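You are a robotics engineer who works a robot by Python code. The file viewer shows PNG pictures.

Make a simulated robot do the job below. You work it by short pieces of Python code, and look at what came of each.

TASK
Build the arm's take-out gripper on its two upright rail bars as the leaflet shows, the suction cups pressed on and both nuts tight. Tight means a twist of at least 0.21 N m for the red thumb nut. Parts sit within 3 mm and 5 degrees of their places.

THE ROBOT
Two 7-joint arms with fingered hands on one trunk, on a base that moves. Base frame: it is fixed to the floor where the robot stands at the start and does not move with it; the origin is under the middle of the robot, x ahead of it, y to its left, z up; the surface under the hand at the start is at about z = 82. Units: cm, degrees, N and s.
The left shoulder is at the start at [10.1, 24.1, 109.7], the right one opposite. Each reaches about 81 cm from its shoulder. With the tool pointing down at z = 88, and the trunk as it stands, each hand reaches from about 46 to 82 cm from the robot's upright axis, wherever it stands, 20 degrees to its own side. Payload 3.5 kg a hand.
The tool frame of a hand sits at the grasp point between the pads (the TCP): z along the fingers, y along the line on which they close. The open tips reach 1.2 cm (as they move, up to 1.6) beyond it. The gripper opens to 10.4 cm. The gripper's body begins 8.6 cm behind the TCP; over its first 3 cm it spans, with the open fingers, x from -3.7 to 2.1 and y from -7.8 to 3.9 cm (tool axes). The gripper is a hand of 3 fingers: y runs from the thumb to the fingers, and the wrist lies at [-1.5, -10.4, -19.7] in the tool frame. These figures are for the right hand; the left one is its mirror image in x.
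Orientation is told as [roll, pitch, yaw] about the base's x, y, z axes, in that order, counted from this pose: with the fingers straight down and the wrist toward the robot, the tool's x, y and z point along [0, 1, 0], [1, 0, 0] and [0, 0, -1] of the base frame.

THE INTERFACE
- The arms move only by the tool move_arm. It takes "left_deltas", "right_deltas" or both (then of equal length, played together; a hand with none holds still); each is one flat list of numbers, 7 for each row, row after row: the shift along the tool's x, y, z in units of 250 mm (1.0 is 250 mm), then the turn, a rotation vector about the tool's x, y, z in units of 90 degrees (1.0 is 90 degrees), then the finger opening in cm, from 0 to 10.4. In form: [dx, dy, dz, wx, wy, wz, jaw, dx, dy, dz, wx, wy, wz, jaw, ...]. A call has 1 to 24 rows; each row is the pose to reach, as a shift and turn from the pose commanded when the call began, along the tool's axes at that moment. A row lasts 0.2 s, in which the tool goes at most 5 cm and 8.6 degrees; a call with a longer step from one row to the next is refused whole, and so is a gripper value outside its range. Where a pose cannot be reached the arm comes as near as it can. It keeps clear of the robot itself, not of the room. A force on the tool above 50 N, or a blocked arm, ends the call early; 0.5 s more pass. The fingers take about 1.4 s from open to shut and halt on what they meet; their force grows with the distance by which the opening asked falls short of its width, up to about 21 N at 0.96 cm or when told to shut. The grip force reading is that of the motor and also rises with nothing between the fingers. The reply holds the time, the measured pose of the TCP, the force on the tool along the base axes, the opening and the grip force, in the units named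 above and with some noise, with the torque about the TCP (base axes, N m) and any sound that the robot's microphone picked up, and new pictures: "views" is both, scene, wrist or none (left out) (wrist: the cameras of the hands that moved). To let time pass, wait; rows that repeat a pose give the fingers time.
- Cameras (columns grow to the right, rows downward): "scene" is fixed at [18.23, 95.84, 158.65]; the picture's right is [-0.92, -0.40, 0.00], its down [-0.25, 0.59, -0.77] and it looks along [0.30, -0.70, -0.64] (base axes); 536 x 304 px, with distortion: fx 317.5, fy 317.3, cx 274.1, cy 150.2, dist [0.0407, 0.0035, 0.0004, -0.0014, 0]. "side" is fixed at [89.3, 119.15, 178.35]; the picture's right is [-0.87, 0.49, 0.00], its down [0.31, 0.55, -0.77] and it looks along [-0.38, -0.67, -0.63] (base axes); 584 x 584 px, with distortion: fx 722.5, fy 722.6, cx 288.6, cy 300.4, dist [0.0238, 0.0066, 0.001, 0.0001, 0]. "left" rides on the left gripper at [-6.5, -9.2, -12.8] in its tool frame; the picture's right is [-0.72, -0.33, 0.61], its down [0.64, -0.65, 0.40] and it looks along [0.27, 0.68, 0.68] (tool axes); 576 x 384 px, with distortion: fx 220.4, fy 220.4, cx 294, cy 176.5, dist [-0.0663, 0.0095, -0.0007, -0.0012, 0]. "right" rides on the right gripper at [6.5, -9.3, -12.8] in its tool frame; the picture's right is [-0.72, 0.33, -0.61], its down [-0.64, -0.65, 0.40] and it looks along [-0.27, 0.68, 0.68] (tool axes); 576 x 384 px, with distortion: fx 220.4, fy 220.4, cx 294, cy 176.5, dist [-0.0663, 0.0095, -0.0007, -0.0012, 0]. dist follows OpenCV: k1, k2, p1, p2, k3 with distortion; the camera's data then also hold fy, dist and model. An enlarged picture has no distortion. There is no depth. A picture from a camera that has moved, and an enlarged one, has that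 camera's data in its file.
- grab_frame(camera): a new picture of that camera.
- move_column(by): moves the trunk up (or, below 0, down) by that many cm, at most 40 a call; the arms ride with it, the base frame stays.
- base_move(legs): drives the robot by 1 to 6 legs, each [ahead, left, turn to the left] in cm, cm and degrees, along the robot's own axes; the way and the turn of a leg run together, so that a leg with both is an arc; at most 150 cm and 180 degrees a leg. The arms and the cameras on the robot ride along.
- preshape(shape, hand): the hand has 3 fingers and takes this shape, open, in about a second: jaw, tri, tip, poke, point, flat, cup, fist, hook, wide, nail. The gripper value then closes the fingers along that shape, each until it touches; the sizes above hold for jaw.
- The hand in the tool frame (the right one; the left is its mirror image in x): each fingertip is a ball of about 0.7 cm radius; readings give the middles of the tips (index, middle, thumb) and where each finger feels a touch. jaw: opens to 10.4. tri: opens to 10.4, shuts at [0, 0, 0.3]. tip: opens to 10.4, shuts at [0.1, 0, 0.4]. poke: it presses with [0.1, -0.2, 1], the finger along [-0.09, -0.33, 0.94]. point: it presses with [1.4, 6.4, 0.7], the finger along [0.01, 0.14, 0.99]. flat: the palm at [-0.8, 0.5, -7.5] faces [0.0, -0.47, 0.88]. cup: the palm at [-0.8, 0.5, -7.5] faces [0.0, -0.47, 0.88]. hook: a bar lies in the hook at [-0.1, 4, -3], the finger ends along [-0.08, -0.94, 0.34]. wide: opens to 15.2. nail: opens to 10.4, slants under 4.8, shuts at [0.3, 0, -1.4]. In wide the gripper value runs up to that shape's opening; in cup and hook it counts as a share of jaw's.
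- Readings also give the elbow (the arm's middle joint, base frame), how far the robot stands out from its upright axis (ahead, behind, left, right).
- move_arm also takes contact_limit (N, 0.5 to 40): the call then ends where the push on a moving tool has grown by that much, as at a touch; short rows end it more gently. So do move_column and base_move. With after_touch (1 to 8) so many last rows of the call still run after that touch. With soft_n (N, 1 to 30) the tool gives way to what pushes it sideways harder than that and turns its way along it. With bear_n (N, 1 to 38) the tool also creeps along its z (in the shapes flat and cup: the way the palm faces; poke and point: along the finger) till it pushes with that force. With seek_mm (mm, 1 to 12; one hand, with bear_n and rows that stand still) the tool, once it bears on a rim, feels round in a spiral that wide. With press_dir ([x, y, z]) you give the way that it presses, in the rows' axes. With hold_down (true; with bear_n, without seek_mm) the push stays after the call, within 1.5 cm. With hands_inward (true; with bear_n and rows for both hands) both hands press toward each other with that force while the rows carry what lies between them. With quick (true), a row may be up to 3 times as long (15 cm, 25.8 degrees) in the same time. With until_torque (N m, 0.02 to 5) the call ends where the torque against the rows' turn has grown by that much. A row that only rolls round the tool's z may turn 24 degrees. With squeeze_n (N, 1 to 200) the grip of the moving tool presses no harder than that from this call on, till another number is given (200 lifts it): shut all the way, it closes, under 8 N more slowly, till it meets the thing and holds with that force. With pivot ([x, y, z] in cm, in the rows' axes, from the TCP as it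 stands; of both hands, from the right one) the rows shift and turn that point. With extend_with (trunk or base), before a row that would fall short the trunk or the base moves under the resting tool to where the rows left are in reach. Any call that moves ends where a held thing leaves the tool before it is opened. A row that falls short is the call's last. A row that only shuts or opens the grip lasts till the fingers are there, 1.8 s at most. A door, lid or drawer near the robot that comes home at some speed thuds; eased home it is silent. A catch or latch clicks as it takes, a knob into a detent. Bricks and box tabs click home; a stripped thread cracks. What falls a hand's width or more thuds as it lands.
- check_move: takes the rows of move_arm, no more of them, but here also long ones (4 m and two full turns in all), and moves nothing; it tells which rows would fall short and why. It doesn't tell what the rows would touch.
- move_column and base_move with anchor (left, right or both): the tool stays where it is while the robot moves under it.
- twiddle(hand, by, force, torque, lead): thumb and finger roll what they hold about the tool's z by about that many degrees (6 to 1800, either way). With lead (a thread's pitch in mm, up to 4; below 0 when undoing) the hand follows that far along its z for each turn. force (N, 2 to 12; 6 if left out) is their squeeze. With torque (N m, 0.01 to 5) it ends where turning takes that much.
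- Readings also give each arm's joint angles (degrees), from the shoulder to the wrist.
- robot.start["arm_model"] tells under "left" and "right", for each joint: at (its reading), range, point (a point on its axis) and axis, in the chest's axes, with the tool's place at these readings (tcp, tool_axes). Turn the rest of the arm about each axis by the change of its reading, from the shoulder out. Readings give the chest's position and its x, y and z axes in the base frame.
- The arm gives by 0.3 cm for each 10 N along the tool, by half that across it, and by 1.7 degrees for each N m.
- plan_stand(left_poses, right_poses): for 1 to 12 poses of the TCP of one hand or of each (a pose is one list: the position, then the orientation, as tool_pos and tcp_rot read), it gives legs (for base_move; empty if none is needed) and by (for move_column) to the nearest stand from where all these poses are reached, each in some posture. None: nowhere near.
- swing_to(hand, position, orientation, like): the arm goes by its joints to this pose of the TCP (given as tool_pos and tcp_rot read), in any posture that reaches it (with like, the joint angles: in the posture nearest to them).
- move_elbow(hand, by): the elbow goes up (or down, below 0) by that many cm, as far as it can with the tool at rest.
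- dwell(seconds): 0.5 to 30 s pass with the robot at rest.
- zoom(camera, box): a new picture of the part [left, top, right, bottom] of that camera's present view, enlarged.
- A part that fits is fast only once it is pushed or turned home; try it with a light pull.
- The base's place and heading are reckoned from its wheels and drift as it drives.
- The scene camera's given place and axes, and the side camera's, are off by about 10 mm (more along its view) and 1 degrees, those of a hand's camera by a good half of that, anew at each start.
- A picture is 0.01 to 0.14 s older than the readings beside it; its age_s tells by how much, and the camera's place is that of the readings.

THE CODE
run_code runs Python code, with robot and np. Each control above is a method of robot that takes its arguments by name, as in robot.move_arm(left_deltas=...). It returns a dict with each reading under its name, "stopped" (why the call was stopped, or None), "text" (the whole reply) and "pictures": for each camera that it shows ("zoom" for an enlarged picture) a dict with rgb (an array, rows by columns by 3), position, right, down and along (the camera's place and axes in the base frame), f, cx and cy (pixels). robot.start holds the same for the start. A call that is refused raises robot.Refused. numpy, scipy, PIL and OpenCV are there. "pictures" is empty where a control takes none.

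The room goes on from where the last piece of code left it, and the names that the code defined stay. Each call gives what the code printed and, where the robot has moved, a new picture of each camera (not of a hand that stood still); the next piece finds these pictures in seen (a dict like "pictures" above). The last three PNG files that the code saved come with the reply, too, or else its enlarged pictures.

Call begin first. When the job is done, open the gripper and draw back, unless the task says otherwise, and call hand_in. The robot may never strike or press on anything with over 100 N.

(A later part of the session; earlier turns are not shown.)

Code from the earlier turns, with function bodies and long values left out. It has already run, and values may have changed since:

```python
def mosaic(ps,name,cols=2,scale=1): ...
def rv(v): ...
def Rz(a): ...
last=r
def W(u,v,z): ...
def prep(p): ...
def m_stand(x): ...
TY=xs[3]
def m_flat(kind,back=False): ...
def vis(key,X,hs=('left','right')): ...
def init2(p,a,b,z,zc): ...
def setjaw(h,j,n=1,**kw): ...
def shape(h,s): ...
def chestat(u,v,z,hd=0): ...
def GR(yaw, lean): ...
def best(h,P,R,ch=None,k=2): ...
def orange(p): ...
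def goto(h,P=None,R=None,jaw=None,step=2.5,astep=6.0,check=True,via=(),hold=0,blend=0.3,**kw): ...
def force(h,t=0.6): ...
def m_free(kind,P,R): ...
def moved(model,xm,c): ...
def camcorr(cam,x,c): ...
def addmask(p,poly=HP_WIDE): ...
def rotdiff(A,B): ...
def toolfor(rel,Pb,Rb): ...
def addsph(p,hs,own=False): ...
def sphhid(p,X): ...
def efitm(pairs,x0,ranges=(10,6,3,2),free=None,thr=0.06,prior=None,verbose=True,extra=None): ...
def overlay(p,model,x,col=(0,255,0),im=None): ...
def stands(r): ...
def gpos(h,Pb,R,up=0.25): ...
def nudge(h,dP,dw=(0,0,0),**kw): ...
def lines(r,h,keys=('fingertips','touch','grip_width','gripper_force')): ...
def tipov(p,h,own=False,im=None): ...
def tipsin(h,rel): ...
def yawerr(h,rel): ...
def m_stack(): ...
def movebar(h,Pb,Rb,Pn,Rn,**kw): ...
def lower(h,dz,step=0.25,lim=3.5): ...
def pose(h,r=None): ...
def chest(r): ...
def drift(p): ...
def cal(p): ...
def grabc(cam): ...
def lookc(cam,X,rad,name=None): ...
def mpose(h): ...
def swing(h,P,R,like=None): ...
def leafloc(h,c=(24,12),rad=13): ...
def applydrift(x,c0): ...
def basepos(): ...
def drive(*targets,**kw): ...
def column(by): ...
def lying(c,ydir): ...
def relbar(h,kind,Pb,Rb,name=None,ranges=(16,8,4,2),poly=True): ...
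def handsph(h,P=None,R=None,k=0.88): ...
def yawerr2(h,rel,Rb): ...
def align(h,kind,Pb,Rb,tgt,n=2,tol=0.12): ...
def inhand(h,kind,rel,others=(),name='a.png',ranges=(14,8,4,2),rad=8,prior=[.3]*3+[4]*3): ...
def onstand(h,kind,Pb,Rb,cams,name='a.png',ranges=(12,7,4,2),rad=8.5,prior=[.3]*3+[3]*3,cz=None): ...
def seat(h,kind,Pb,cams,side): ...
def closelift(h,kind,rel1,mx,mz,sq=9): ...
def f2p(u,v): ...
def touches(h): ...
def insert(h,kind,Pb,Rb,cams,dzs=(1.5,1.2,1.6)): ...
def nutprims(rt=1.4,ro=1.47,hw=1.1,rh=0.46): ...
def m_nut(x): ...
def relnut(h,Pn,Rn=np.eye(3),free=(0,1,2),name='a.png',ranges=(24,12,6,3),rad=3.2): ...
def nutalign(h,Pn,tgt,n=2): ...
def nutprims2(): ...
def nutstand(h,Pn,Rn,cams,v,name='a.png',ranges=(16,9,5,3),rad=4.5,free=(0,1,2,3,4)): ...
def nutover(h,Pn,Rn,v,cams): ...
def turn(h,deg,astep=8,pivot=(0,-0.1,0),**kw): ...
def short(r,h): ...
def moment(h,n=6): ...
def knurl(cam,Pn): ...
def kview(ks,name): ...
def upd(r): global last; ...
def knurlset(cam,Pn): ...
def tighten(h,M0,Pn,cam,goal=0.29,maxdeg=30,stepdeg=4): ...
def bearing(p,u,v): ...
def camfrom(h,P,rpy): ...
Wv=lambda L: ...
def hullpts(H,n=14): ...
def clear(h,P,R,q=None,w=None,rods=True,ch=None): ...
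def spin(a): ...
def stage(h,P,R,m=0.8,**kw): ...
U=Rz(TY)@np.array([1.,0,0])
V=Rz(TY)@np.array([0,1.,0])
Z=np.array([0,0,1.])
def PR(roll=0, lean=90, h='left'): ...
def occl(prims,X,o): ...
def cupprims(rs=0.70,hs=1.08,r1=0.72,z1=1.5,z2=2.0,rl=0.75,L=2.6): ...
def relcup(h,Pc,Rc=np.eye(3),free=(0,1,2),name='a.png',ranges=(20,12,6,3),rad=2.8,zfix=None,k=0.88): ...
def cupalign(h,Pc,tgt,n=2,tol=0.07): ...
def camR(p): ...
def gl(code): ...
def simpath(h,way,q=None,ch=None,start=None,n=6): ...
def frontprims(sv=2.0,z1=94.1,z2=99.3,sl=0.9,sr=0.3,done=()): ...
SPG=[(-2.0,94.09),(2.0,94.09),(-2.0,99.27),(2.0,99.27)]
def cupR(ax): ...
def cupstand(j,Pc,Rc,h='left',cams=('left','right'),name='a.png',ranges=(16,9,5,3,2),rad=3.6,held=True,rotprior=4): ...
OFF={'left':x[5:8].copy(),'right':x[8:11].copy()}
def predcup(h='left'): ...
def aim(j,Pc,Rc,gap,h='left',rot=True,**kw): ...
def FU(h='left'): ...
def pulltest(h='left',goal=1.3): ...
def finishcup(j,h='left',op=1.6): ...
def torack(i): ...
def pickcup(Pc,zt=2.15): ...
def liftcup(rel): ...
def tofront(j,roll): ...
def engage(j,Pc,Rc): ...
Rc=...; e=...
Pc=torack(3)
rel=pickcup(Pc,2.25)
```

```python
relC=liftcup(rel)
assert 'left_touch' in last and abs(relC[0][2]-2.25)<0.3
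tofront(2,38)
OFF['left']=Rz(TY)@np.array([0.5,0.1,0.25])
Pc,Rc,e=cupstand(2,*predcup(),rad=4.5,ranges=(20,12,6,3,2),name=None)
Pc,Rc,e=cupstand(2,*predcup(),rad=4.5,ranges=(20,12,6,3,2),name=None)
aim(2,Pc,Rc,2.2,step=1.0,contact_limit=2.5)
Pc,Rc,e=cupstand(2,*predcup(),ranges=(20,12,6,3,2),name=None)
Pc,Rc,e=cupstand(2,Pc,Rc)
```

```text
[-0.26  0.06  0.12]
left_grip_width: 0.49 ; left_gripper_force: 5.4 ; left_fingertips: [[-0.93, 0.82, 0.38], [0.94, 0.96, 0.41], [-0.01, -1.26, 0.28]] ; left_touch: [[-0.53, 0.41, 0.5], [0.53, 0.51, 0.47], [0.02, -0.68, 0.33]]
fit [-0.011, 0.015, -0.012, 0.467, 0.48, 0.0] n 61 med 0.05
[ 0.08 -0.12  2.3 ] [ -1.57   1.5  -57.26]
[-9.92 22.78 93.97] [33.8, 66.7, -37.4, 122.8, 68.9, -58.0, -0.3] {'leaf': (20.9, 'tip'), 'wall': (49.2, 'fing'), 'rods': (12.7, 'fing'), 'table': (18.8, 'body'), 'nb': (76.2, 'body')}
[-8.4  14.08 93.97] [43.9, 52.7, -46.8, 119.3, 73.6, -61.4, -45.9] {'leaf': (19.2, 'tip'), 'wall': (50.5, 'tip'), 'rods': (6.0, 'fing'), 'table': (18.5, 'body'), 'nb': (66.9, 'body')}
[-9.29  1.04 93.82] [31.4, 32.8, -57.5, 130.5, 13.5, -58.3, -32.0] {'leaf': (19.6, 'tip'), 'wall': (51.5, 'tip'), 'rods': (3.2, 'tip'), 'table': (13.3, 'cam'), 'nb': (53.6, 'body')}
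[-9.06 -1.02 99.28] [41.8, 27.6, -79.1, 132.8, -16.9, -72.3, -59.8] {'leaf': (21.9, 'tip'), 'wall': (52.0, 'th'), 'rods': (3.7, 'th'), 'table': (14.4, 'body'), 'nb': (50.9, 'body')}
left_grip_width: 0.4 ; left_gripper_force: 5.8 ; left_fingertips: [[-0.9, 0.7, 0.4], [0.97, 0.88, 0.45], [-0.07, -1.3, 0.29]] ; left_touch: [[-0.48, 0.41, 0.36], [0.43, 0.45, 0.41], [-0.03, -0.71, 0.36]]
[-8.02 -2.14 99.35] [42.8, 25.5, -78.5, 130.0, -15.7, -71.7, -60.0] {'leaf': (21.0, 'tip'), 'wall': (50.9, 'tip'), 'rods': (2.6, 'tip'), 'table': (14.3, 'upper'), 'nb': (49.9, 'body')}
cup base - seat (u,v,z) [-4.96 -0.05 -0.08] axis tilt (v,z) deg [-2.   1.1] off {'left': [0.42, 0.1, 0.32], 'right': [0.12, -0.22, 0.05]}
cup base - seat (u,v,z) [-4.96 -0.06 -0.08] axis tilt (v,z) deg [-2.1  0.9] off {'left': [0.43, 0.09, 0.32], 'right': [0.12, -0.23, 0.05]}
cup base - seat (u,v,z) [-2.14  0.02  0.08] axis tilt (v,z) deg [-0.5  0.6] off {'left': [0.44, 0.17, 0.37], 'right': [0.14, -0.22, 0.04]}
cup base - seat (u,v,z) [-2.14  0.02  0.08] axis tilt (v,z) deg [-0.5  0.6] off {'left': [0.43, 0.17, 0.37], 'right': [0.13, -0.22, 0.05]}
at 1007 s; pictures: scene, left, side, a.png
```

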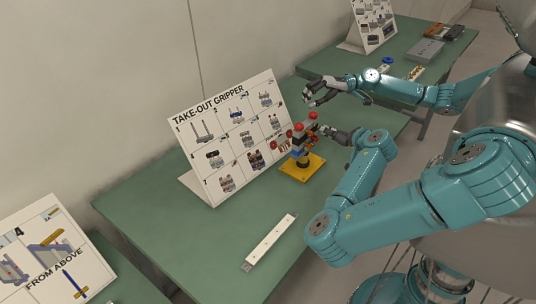

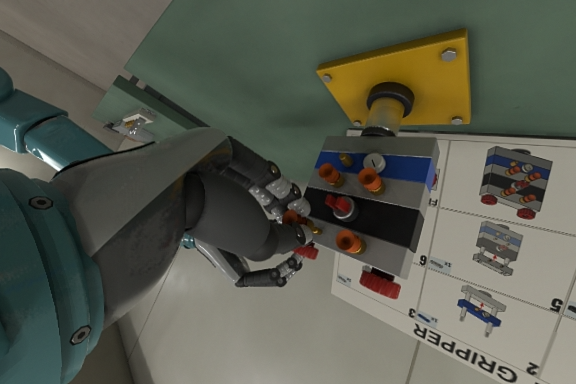

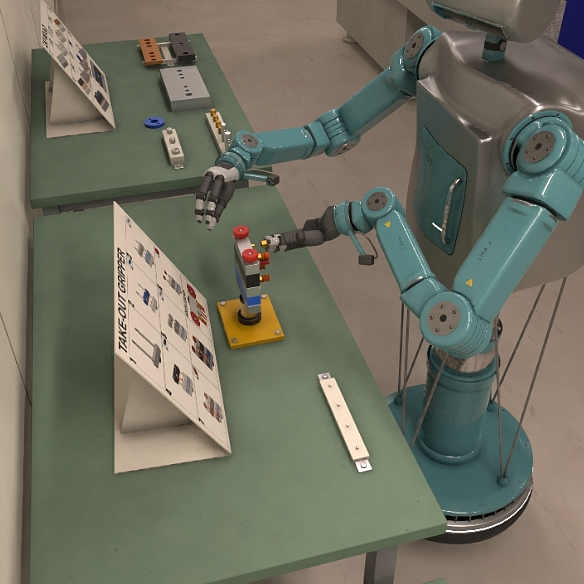

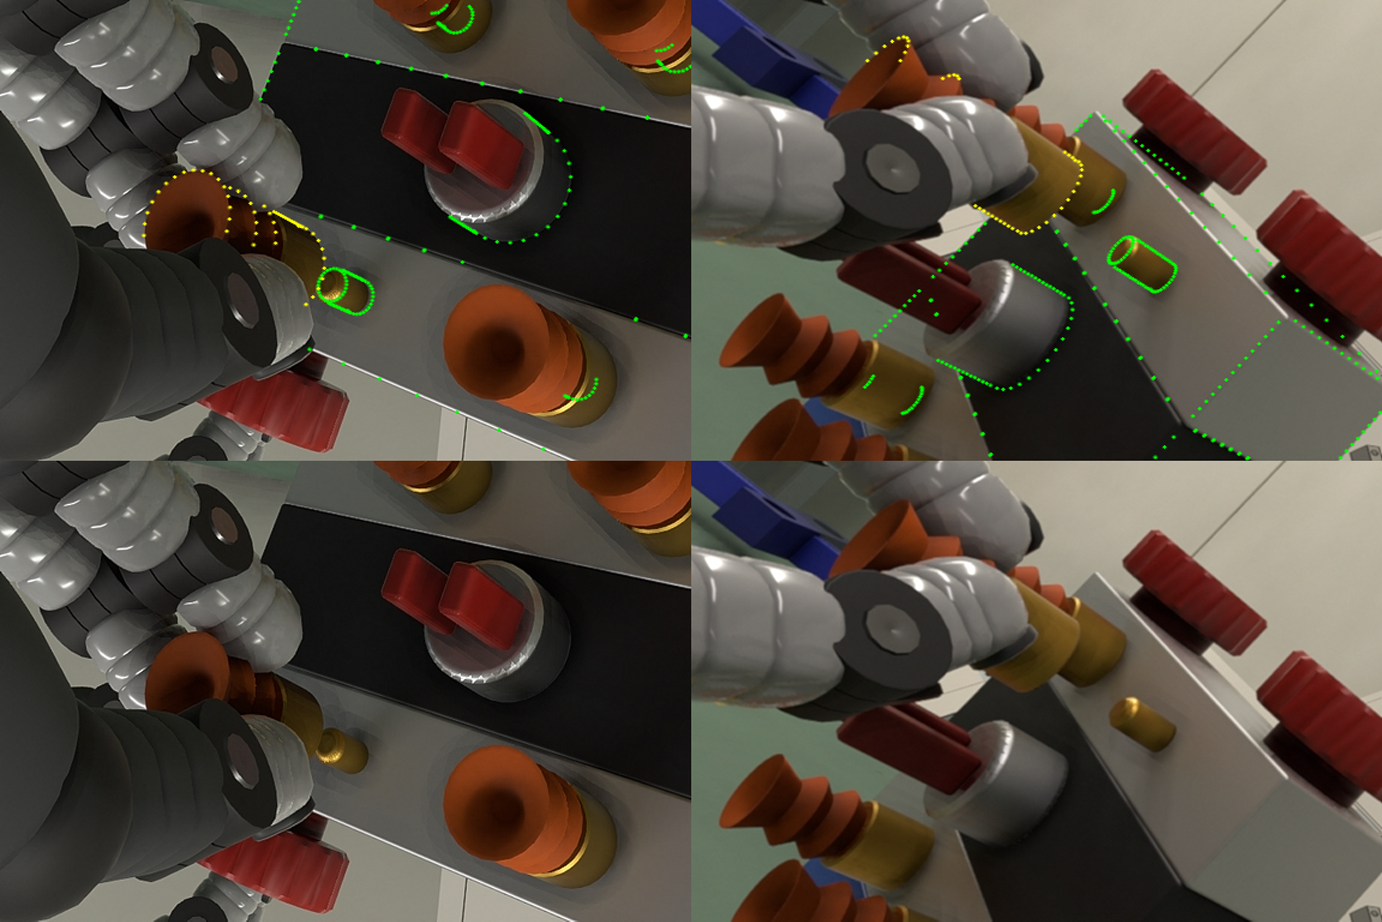

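```python
Pc,Rc,e=engage(2,Pc,Rc)
```

```text
cup base - seat (u,v,z) [-0.98 -0.1  -0.1 ] axis tilt (v,z) deg [ 0.6 -0.2] off {'left': [0.52, 0.23, 0.34], 'right': [0.15, -0.21, 0.04]}
[-0.7 -0.3 -0.2]
left_grip_width: 0.39 ; left_gripper_force: 5.4 ; left_fingertips: [[-0.9, 0.7, 0.4], [0.92, 0.94, 0.25], [-0.07, -1.3, 0.29]] ; left_touch: [[-0.58, 0.41, 0.4], [0.5, 0.54, 0.4], [0.08, -0.76, 0.34]]
cup base - seat (u,v,z) [-0.74  0.    0.05] axis tilt (v,z) deg [-1.8  0.3] off {'left': [0.32, 0.09, 0.28], 'right': [0.17, -0.16, 0.01]}
at 1009 s; pictures: scene, left, side, a.png
```

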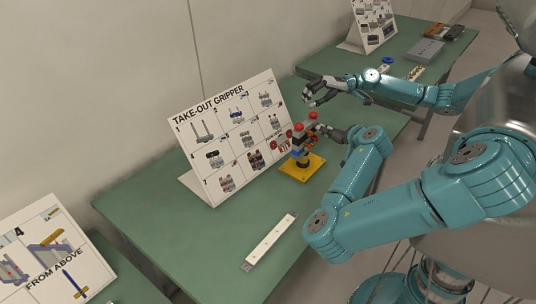

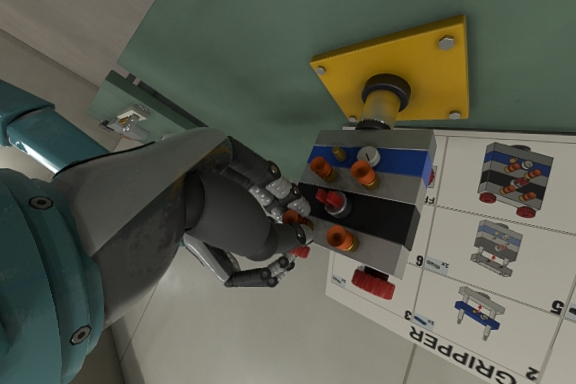

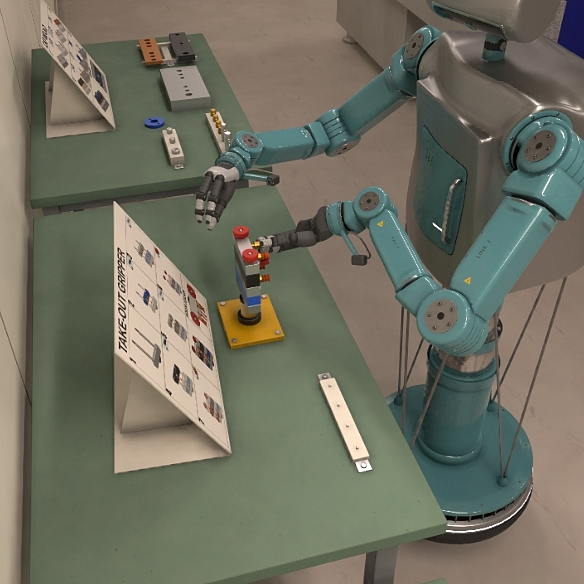

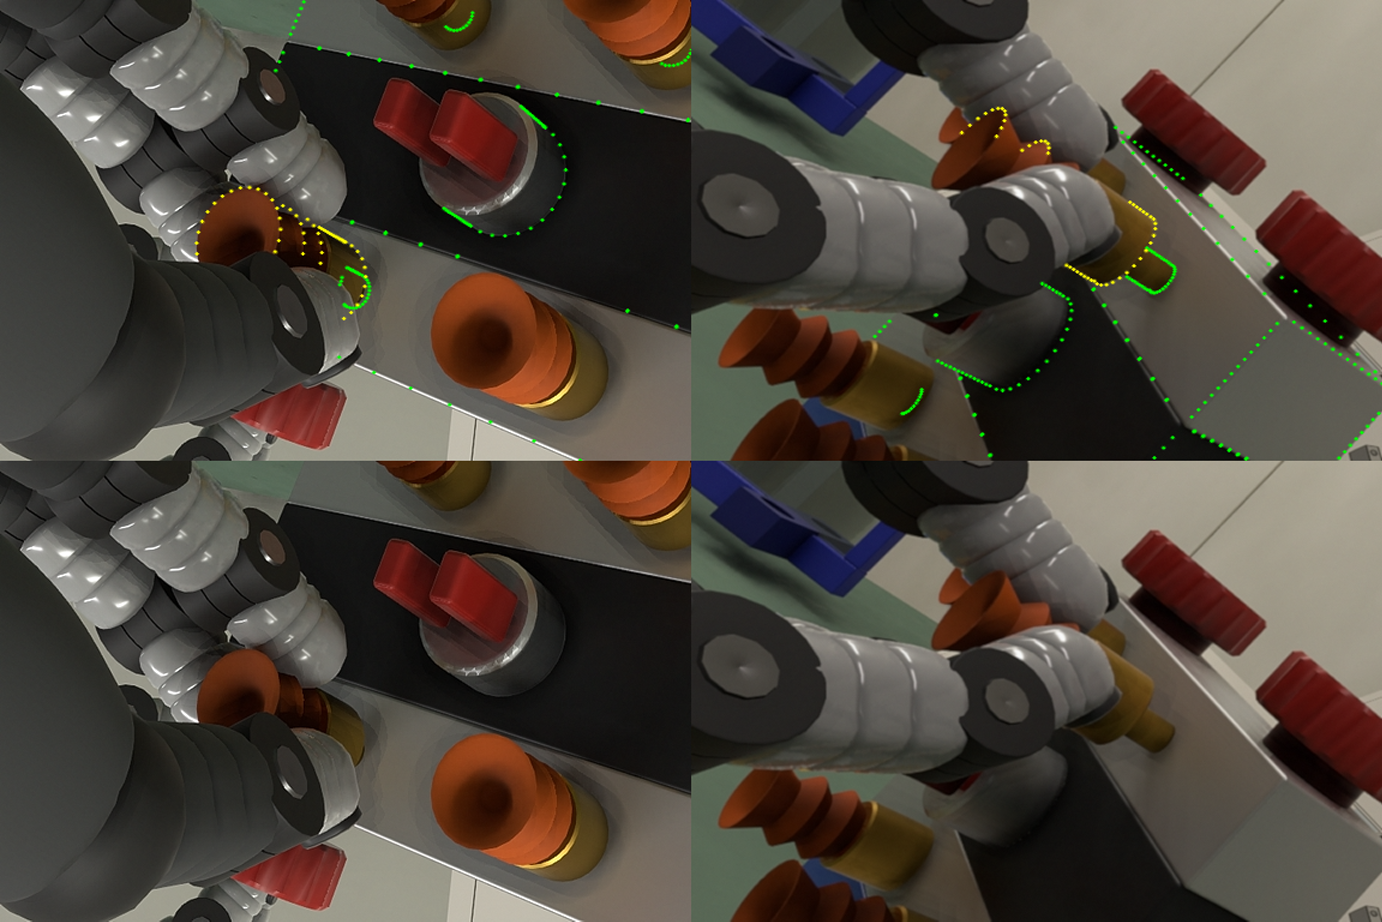

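```python
r=nudge('left',U*0.32-V*0.04-Z*0.04,step=0.06,contact_limit=2.5)
print(FU()); lines(last,'left')
Pc,Rc,e=cupstand(2,*predcup())
```

```text
[-0.1 -0.9 -0.2]
left_grip_width: 0.39 ; left_gripper_force: 6.0 ; left_fingertips: [[-0.91, 0.79, 0.33], [0.86, 0.84, 0.34], [0.01, -1.18, 0.33]] ; left_touch: [[-0.57, 0.52, 0.38], [0.59, 0.48, 0.38], [0.05, -0.61, 0.33]]
cup base - seat (u,v,z) [-0.23 -0.24  0.01] axis tilt (v,z) deg [-0.8  0.7] off {'left': [0.51, 0.11, 0.18], 'right': [0.17, -0.15, 0.01]}
at 1012 s; pictures: scene, side, a.png
```

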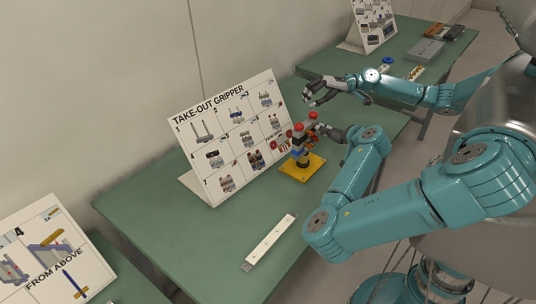

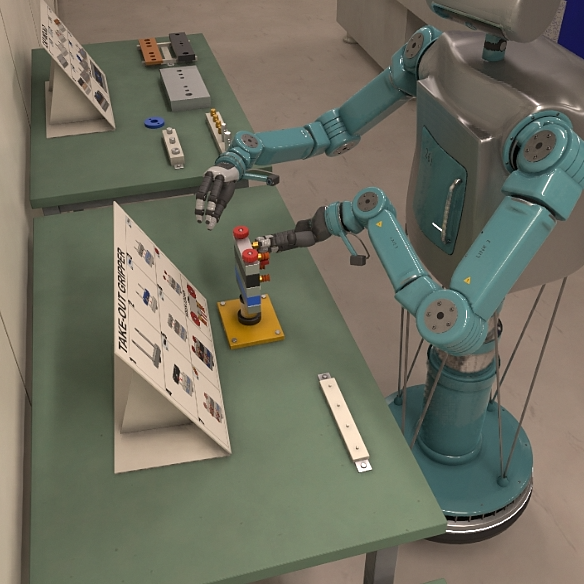

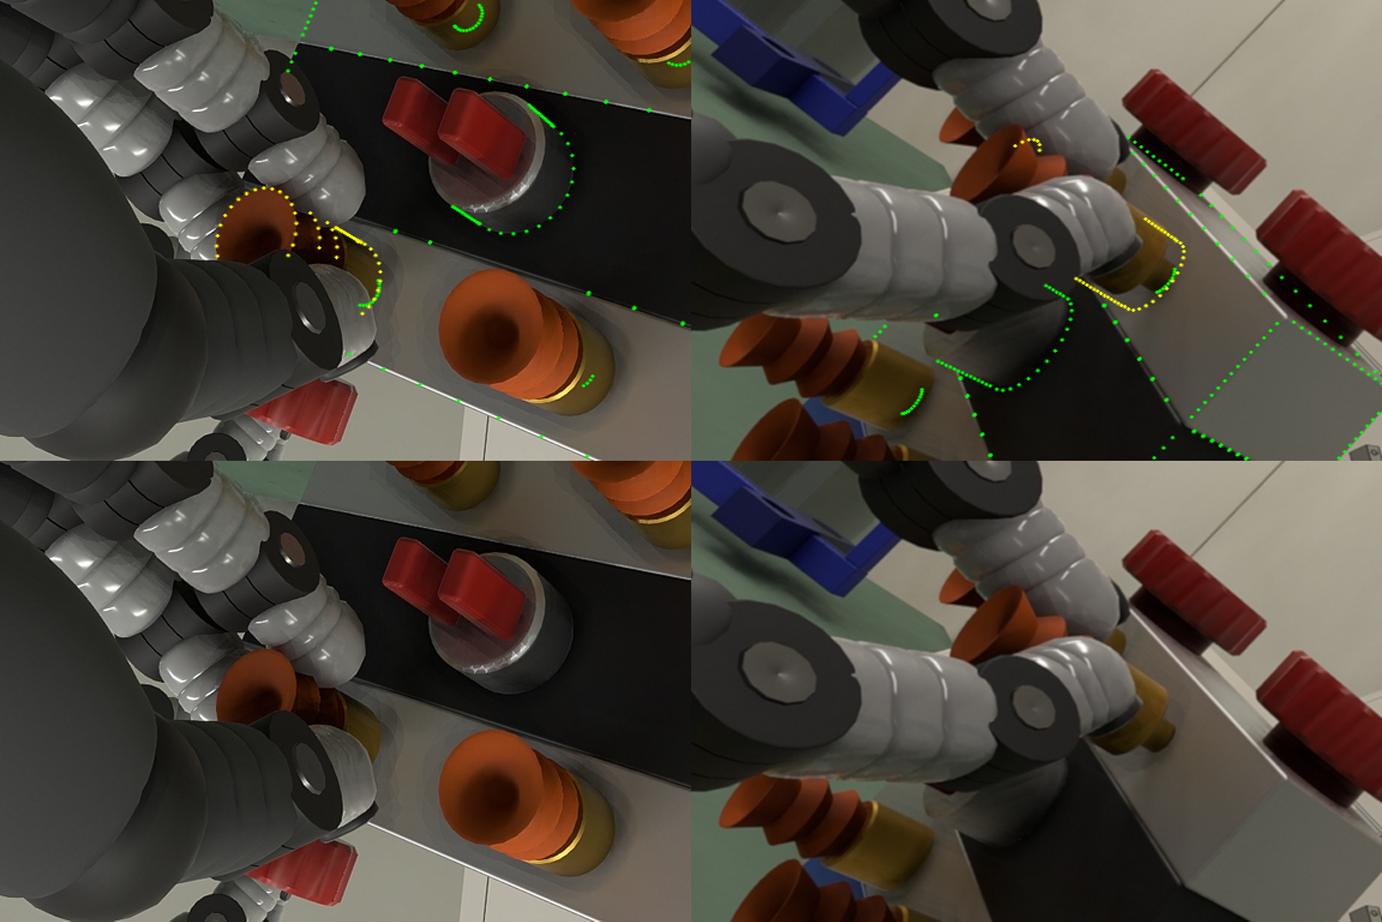

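```python
Pc,Rc,e=cupstand(2,W(-1.8,*SPG[2]),cupR(-U),name=None,ranges=(10,6,3,2))
if np.abs(e[1:]).max()<0.08:
    r=nudge('left',U*(0.27-e[0])-V*0.03,step=0.08,contact_limit=5)
    print(FU()); lines(last,'left')
    Pc,Rc,e=cupstand(2,W(-1.32,*SPG[2]),cupR(-U))
```

```text
cup base - seat (u,v,z) [-0.48 -0.04  0.04] axis tilt (v,z) deg [-0.9  0.9] off {'left': [0.53, 0.09, 0.17], 'right': [0.18, -0.14, 0.01]}
NOTE ['heard: snap']
['heard: snap']
[-4.9  0.8 -0.2]
left_grip_width: 0.38 ; left_gripper_force: 8.5 ; left_fingertips: [[-0.9, 0.74, 0.48], [0.86, 0.84, 0.34], [0.11, -1.22, 0.31]] ; left_touch: [[-0.55, 0.41, 0.38], [0.54, 0.56, 0.47], [0.04, -0.66, 0.31]]
cup base - seat (u,v,z) [-0.1  -0.04  0.04] axis tilt (v,z) deg [-0.6 -0.2] off {'left': [0.37, 0.19, 0.17], 'right': [0.35, 0.02, -0.02]}
at 1015 s; pictures: scene, left, side, a.png
```

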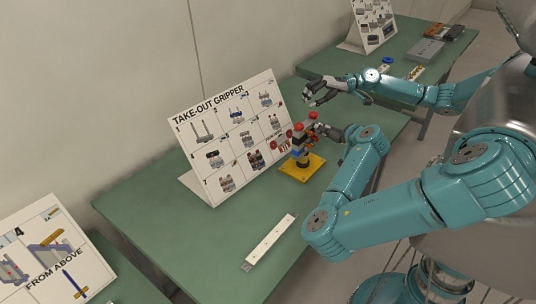

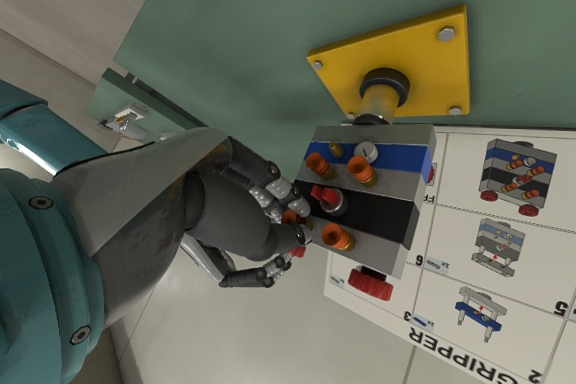

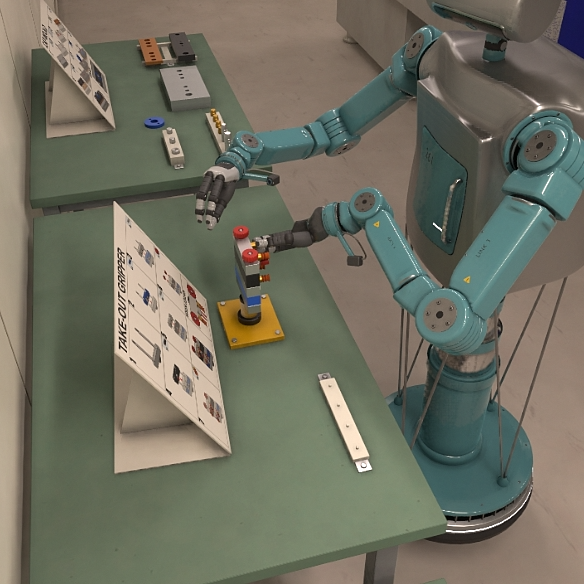

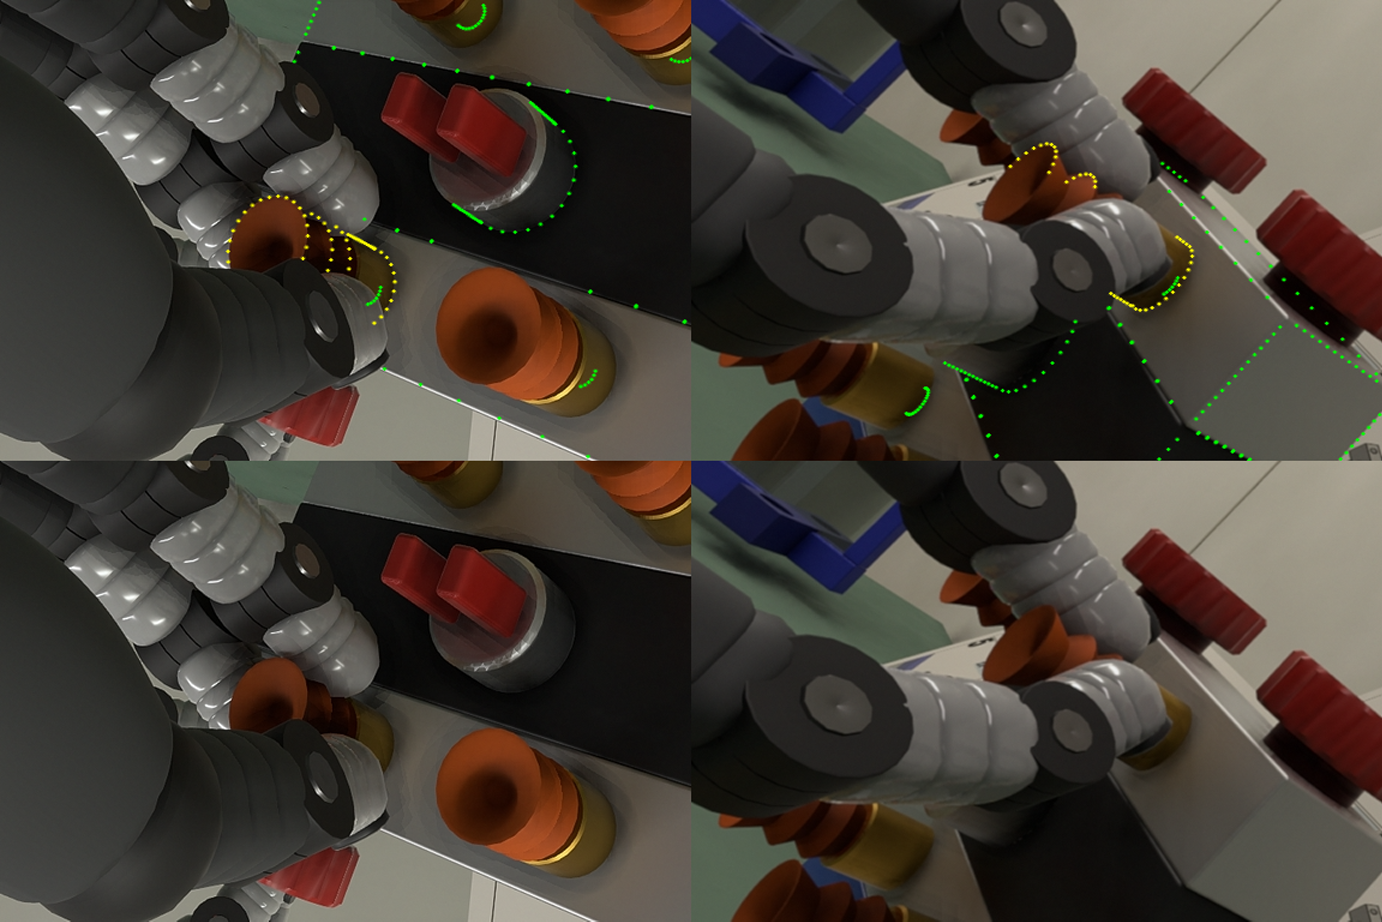

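```python
F=pulltest()
OFF['right']=Rz(TY)@np.array([0.13,-0.22,0.05])
Pc,Rc,e=cupstand(2,W(-1.3,*SPG[2]),cupR(-U),name=None,ranges=(10,6,3,2))
if F[0]>1.0:
    OFF['right']=Rz(TY)@np.array([0.13,-0.22,0.05])
    Pc,Rc,e=finishcup(2,op=1.5)
```

```text
back 1 [-3.6  1.  -0.2]
  back 2 [-2.  -0.7 -0. ]
  back 3 [-0.6 -0.2 -0.3]
  back 4 [-0.3 -0.5 -0.4]
  back 5 [-0.6 -0.3  0.1]
  back 6 [ 2.6 -0.7 -0.1]
cup base - seat (u,v,z) [-0.03 -0.07  0.04] axis tilt (v,z) deg [-0.3 -0.2] off {'left': [0.43, 0.22, 0.37], 'right': [0.22, -0.09, 0.0]}
press [-2.7  0.2  0.2]
left_grip_width: 1.39 ; left_gripper_force: 0.1 ; left_fingertips: [[-0.91, 1.45, 0.48], [0.73, 1.39, 0.39], [-0.01, -1.67, 0.32]]
open [-0.1 -0.2  0.3]
back [ 0.1 -0.1  0.2]
cup base - seat (u,v,z) [ 0.01 -0.07  0.03] axis tilt (v,z) deg [0.2 0. ] off {'left': [0.33, 0.24, 0.23], 'right': [0.15, -0.2, 0.04]}
at 1029 s; pictures: scene, left, side, a.png
```

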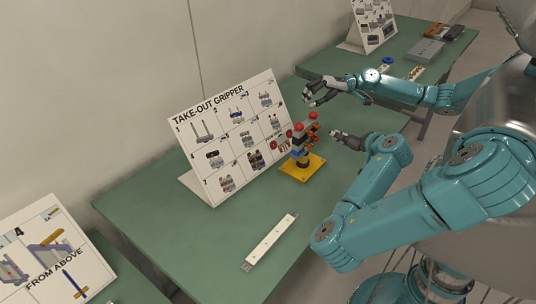

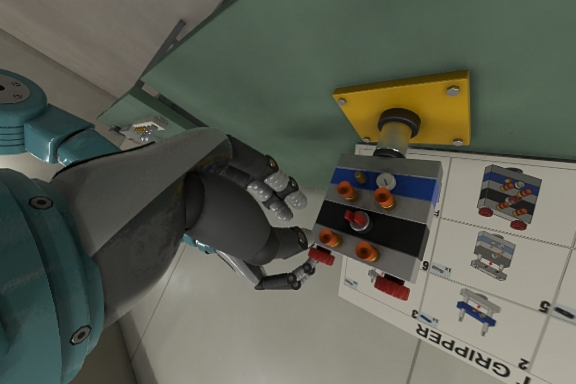

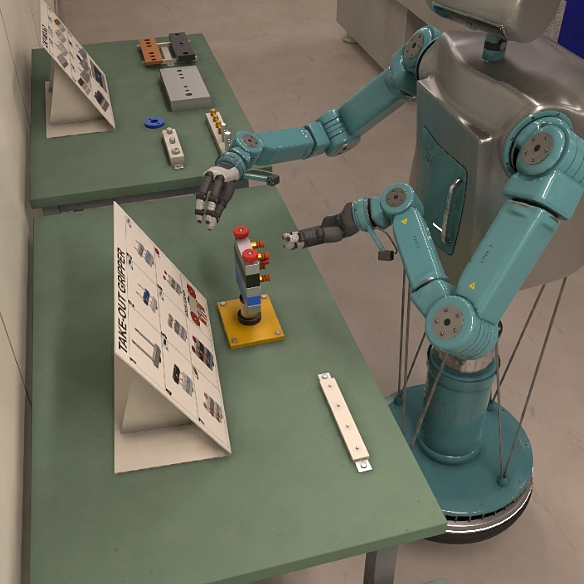

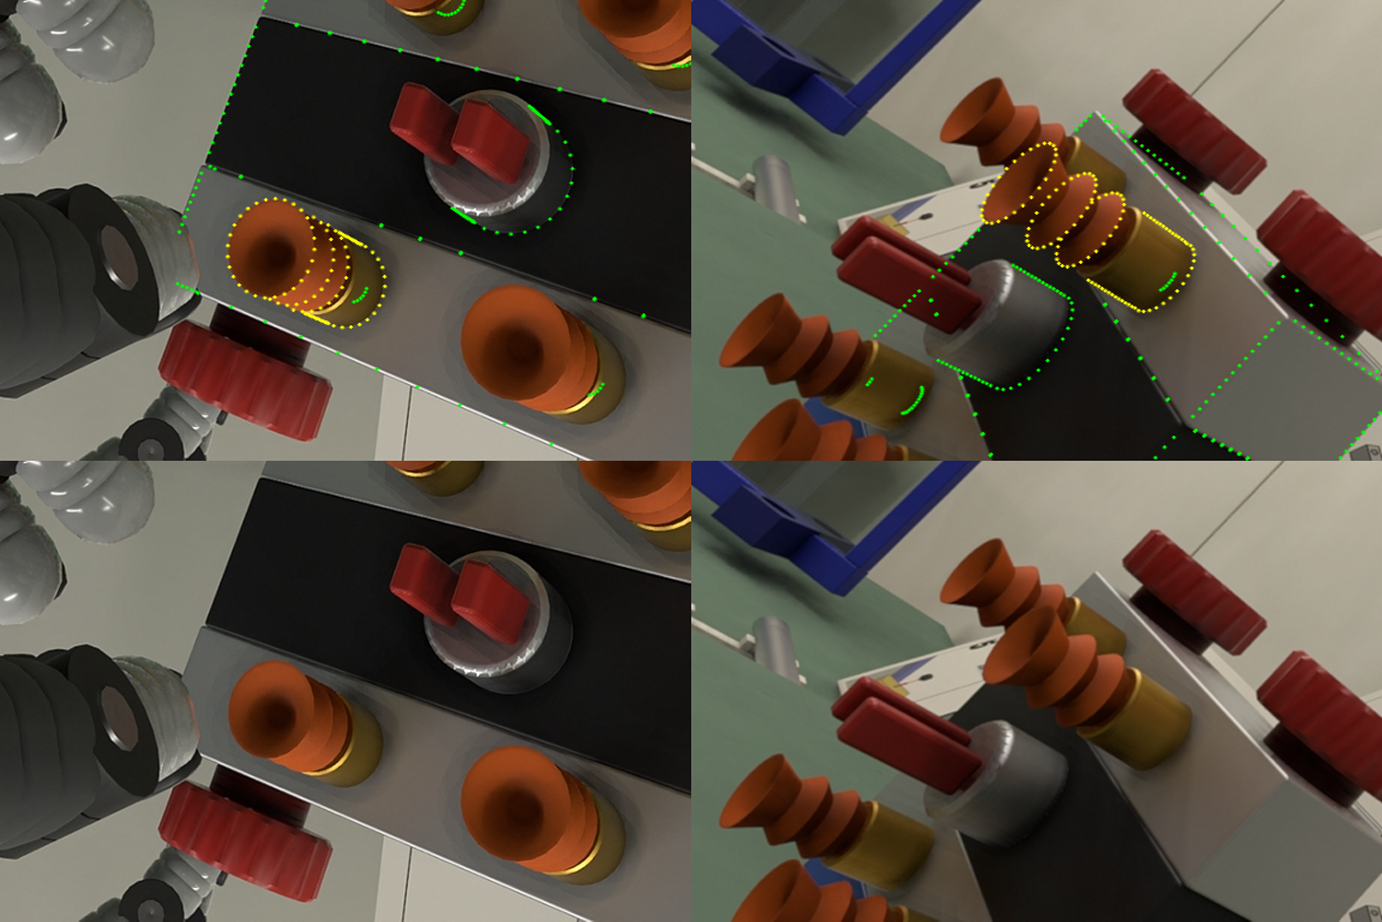

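```python
a=lookc('left',W(-2,0,96),9)
r=robot.zoom(camera='left',box=[455,150,560,235]); b=r['pictures']['zoom']['rgb']
r=robot.zoom(camera='right',box=[120,230,260,370]); c=r['pictures']['zoom']['rgb']
d=lookc('right',W(-2,0,96.5),8)
mosaic([a['rgb'][::-1,::-1].astype(np.uint8),b[::-1,::-1].astype(np.uint8),d['rgb'].astype(np.uint8),c.astype(np.uint8)],'a.png',scale=1.4)
for j in range(4): cupstand(j,W(-1.3,*SPG[j]),cupR(-U),name=None,ranges=(10,6,3,2))
```

```text
cup base - seat (u,v,z) [ 0.05 -0.02 -0.02] axis tilt (v,z) deg [-0.3 -0.1] off {'left': [0.34, 0.23, 0.24], 'right': [0.18, -0.07, 0.01]}
cup base - seat (u,v,z) [ 0.05  0.01 -0.04] axis tilt (v,z) deg [ 0.3 -0.6] off {'left': [0.34, 0.23, 0.24], 'right': [0.19, 0.04, -0.02]}
cup base - seat (u,v,z) [ 0.01 -0.07  0.03] axis tilt (v,z) deg [0.2 0. ] off {'left': [0.33, 0.23, 0.22], 'right': [0.15, -0.18, 0.03]}
cup base - seat (u,v,z) [0.02 0.02 0.03] axis tilt (v,z) deg [ 0.1 -0. ] off {'left': [0.53, 0.08, 0.21], 'right': [0.18, -0.14, 0.01]}
at 1029 s; pictures: a.png
```

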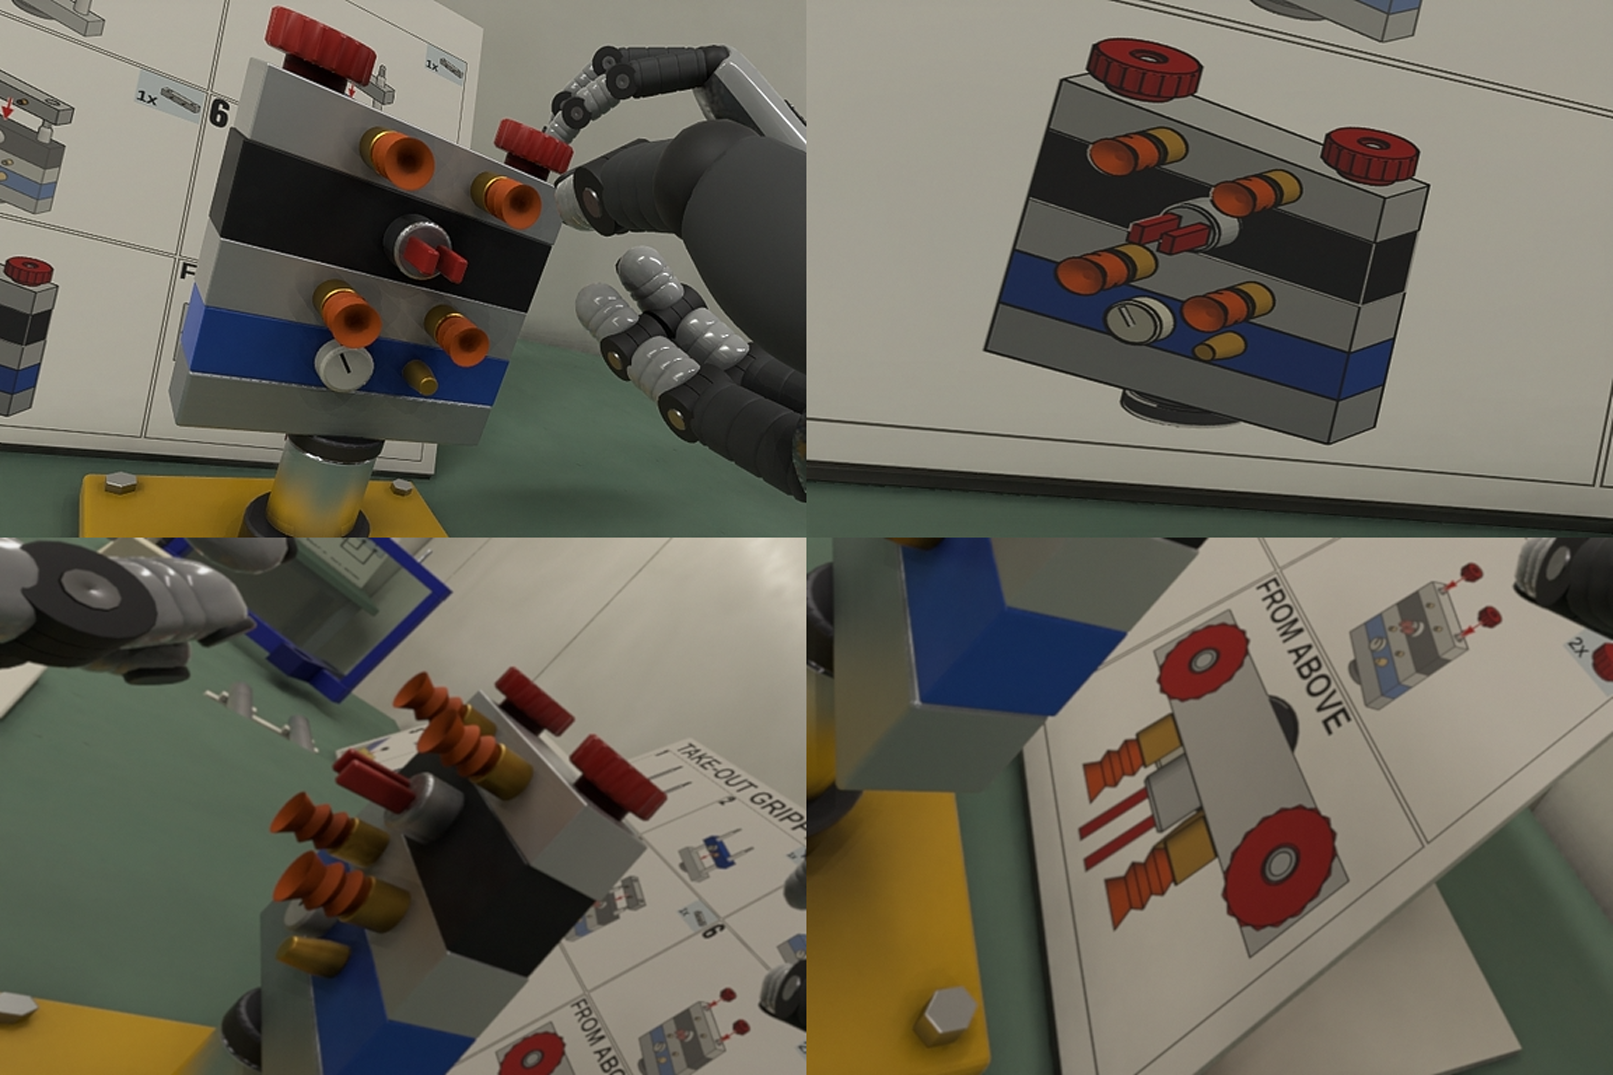

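```python
stage('left',W(-9.5,1,95),GR(-90,-50),m=1.5,step=2.5)
stage('left',W(-8.5,15,96),GR(-90,-20),m=1.5,step=2.5)
stage('left',W(-8,30,103),GR(-60,-10),m=1.5,step=2.5)
stage('right',W(3,-18,106),GR(55,0)@rv([-40,0,0]),m=2)
stage('right',W(-5,-27,106),GR(60,10),m=2)
shape('left','jaw'); shape('right','jaw')
r=upd(robot.dwell(seconds=2)); print(r['left_grip_width'],r['right_grip_width'],r['left_mean force'],r['right_mean force'])
mosaic([lookc('left',W(-2,0,95),10)['rgb'].astype(np.uint8),lookc('right',W(-2,0,95),10)['rgb'].astype(np.uint8),lookc('scene',W(-2,0,95),10)['rgb'].astype(np.uint8),lookc('side',W(-2,0,95),12)['rgb'].astype(np.uint8)[100:484]],'a.png',scale=1.2)
```

```text
[-9.54  1.01 94.98] [31.6, 32.5, -55.8, 132.2, 15.6, -60.3, -33.3] {'leaf': (20.3, 'tip'), 'wall': (51.8, 'tip'), 'rods': (3.5, 'tip'), 'table': (14.4, 'cam'), 'nb': (53.9, 'body')}
[-8.62 15.09 96.07] [44.3, 54.5, -43.6, 121.2, 76.5, -63.8, -45.9] {'leaf': (20.4, 'tip'), 'wall': (50.7, 'tip'), 'rods': (6.7, 'fing'), 'table': (20.5, 'body'), 'nb': (68.4, 'body')}
[ -8.    29.72 103.04] [42.3, 76.2, -30.2, 117.3, 91.8, -63.9, -30.5] {'leaf': (23.7, 'tip'), 'wall': (49.3, 'fing'), 'rods': (19.6, 'fing'), 'table': (27.8, 'body'), 'nb': (84.0, 'body')}
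[  2.95 -17.94 106.16] [43.8, 49.9, -34.1, 102.4, 100.2, -36.4, -38.2] {'leaf': (15.4, 'tip'), 'wall': (38.5, 'tip'), 'rods': (11.6, 'tip'), 'table': (22.4, 'upper'), 'nb': (17.3, 'upper')}
[ -4.96 -27.03 105.9 ] [62.5, 62.6, -43.7, 115.8, 83.9, -72.0, -17.7] {'leaf': (25.6, 'fing'), 'wall': (46.2, 'fing'), 'rods': (18.3, 'fing'), 'table': (29.8, 'upper'), 'nb': (23.5, 'upper')}
9.73 10.27 [0.13, -0.1, -0.05] [0.18, -0.13, -0.05]
at 1041 s; pictures: scene, right, left, side, a.png
```

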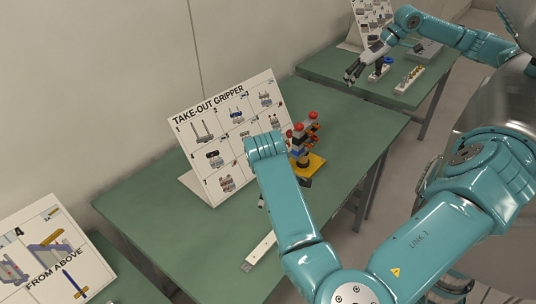

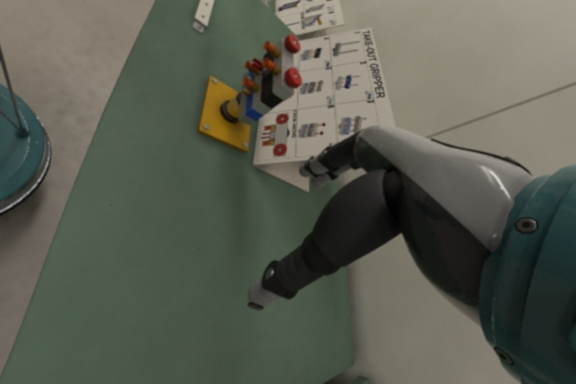

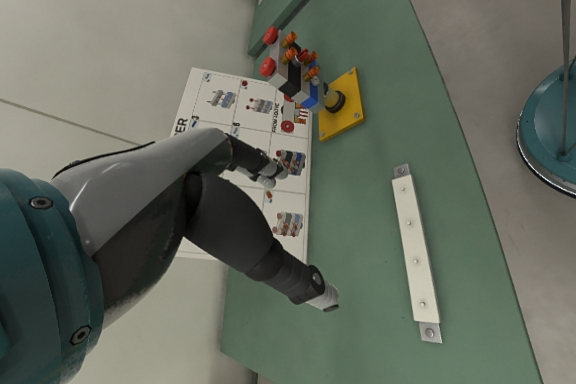

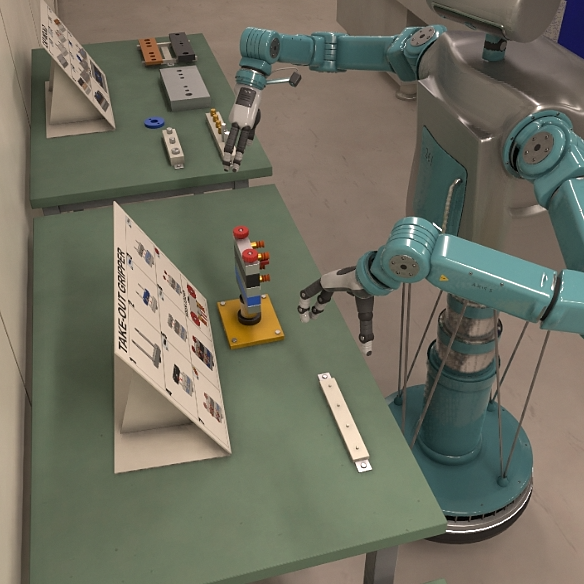

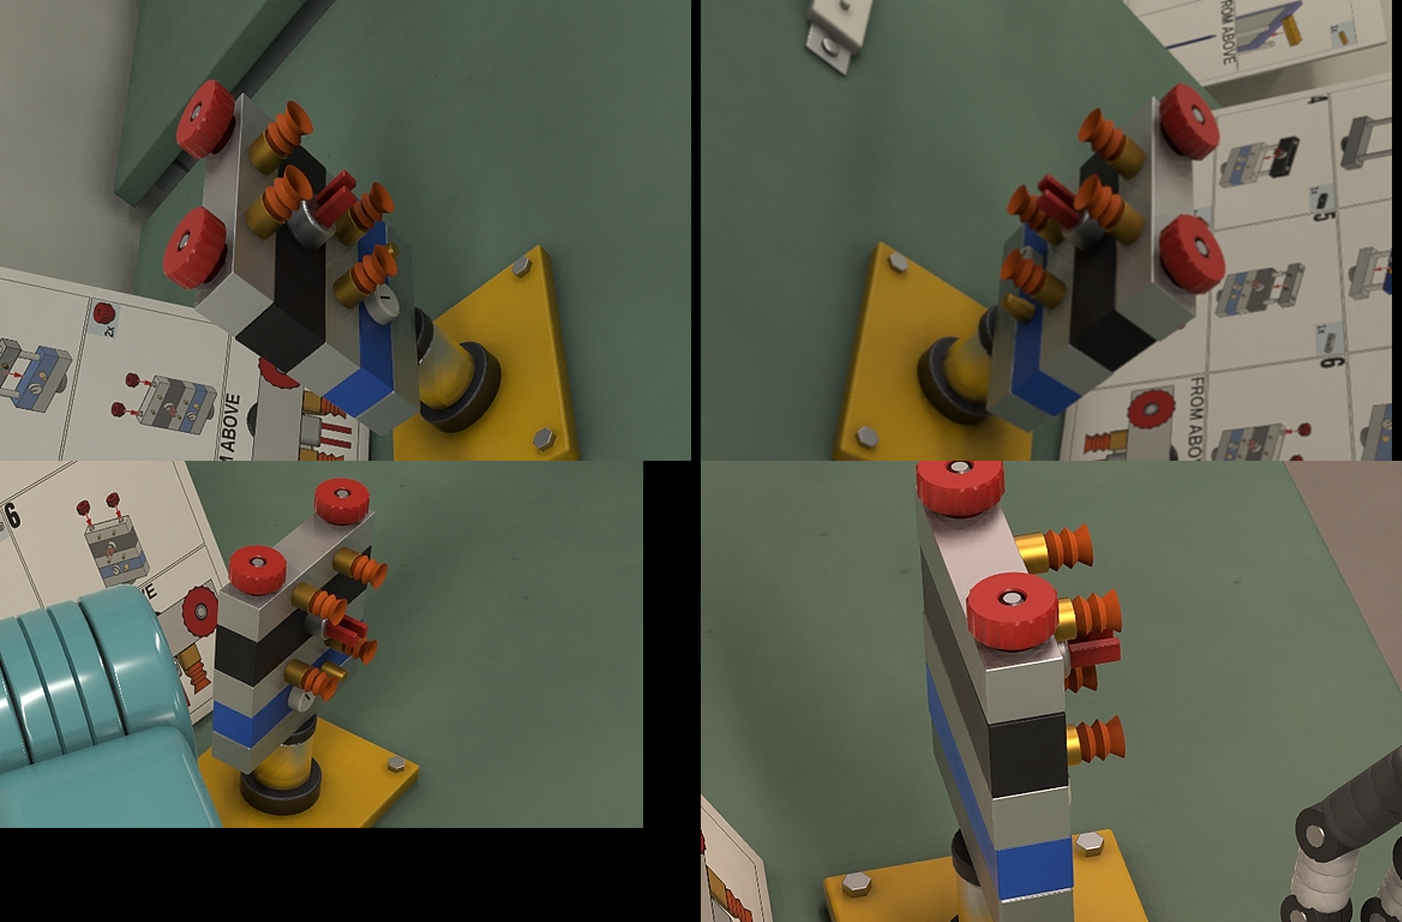

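Request:
hand_in()

```text
Handed in.
```

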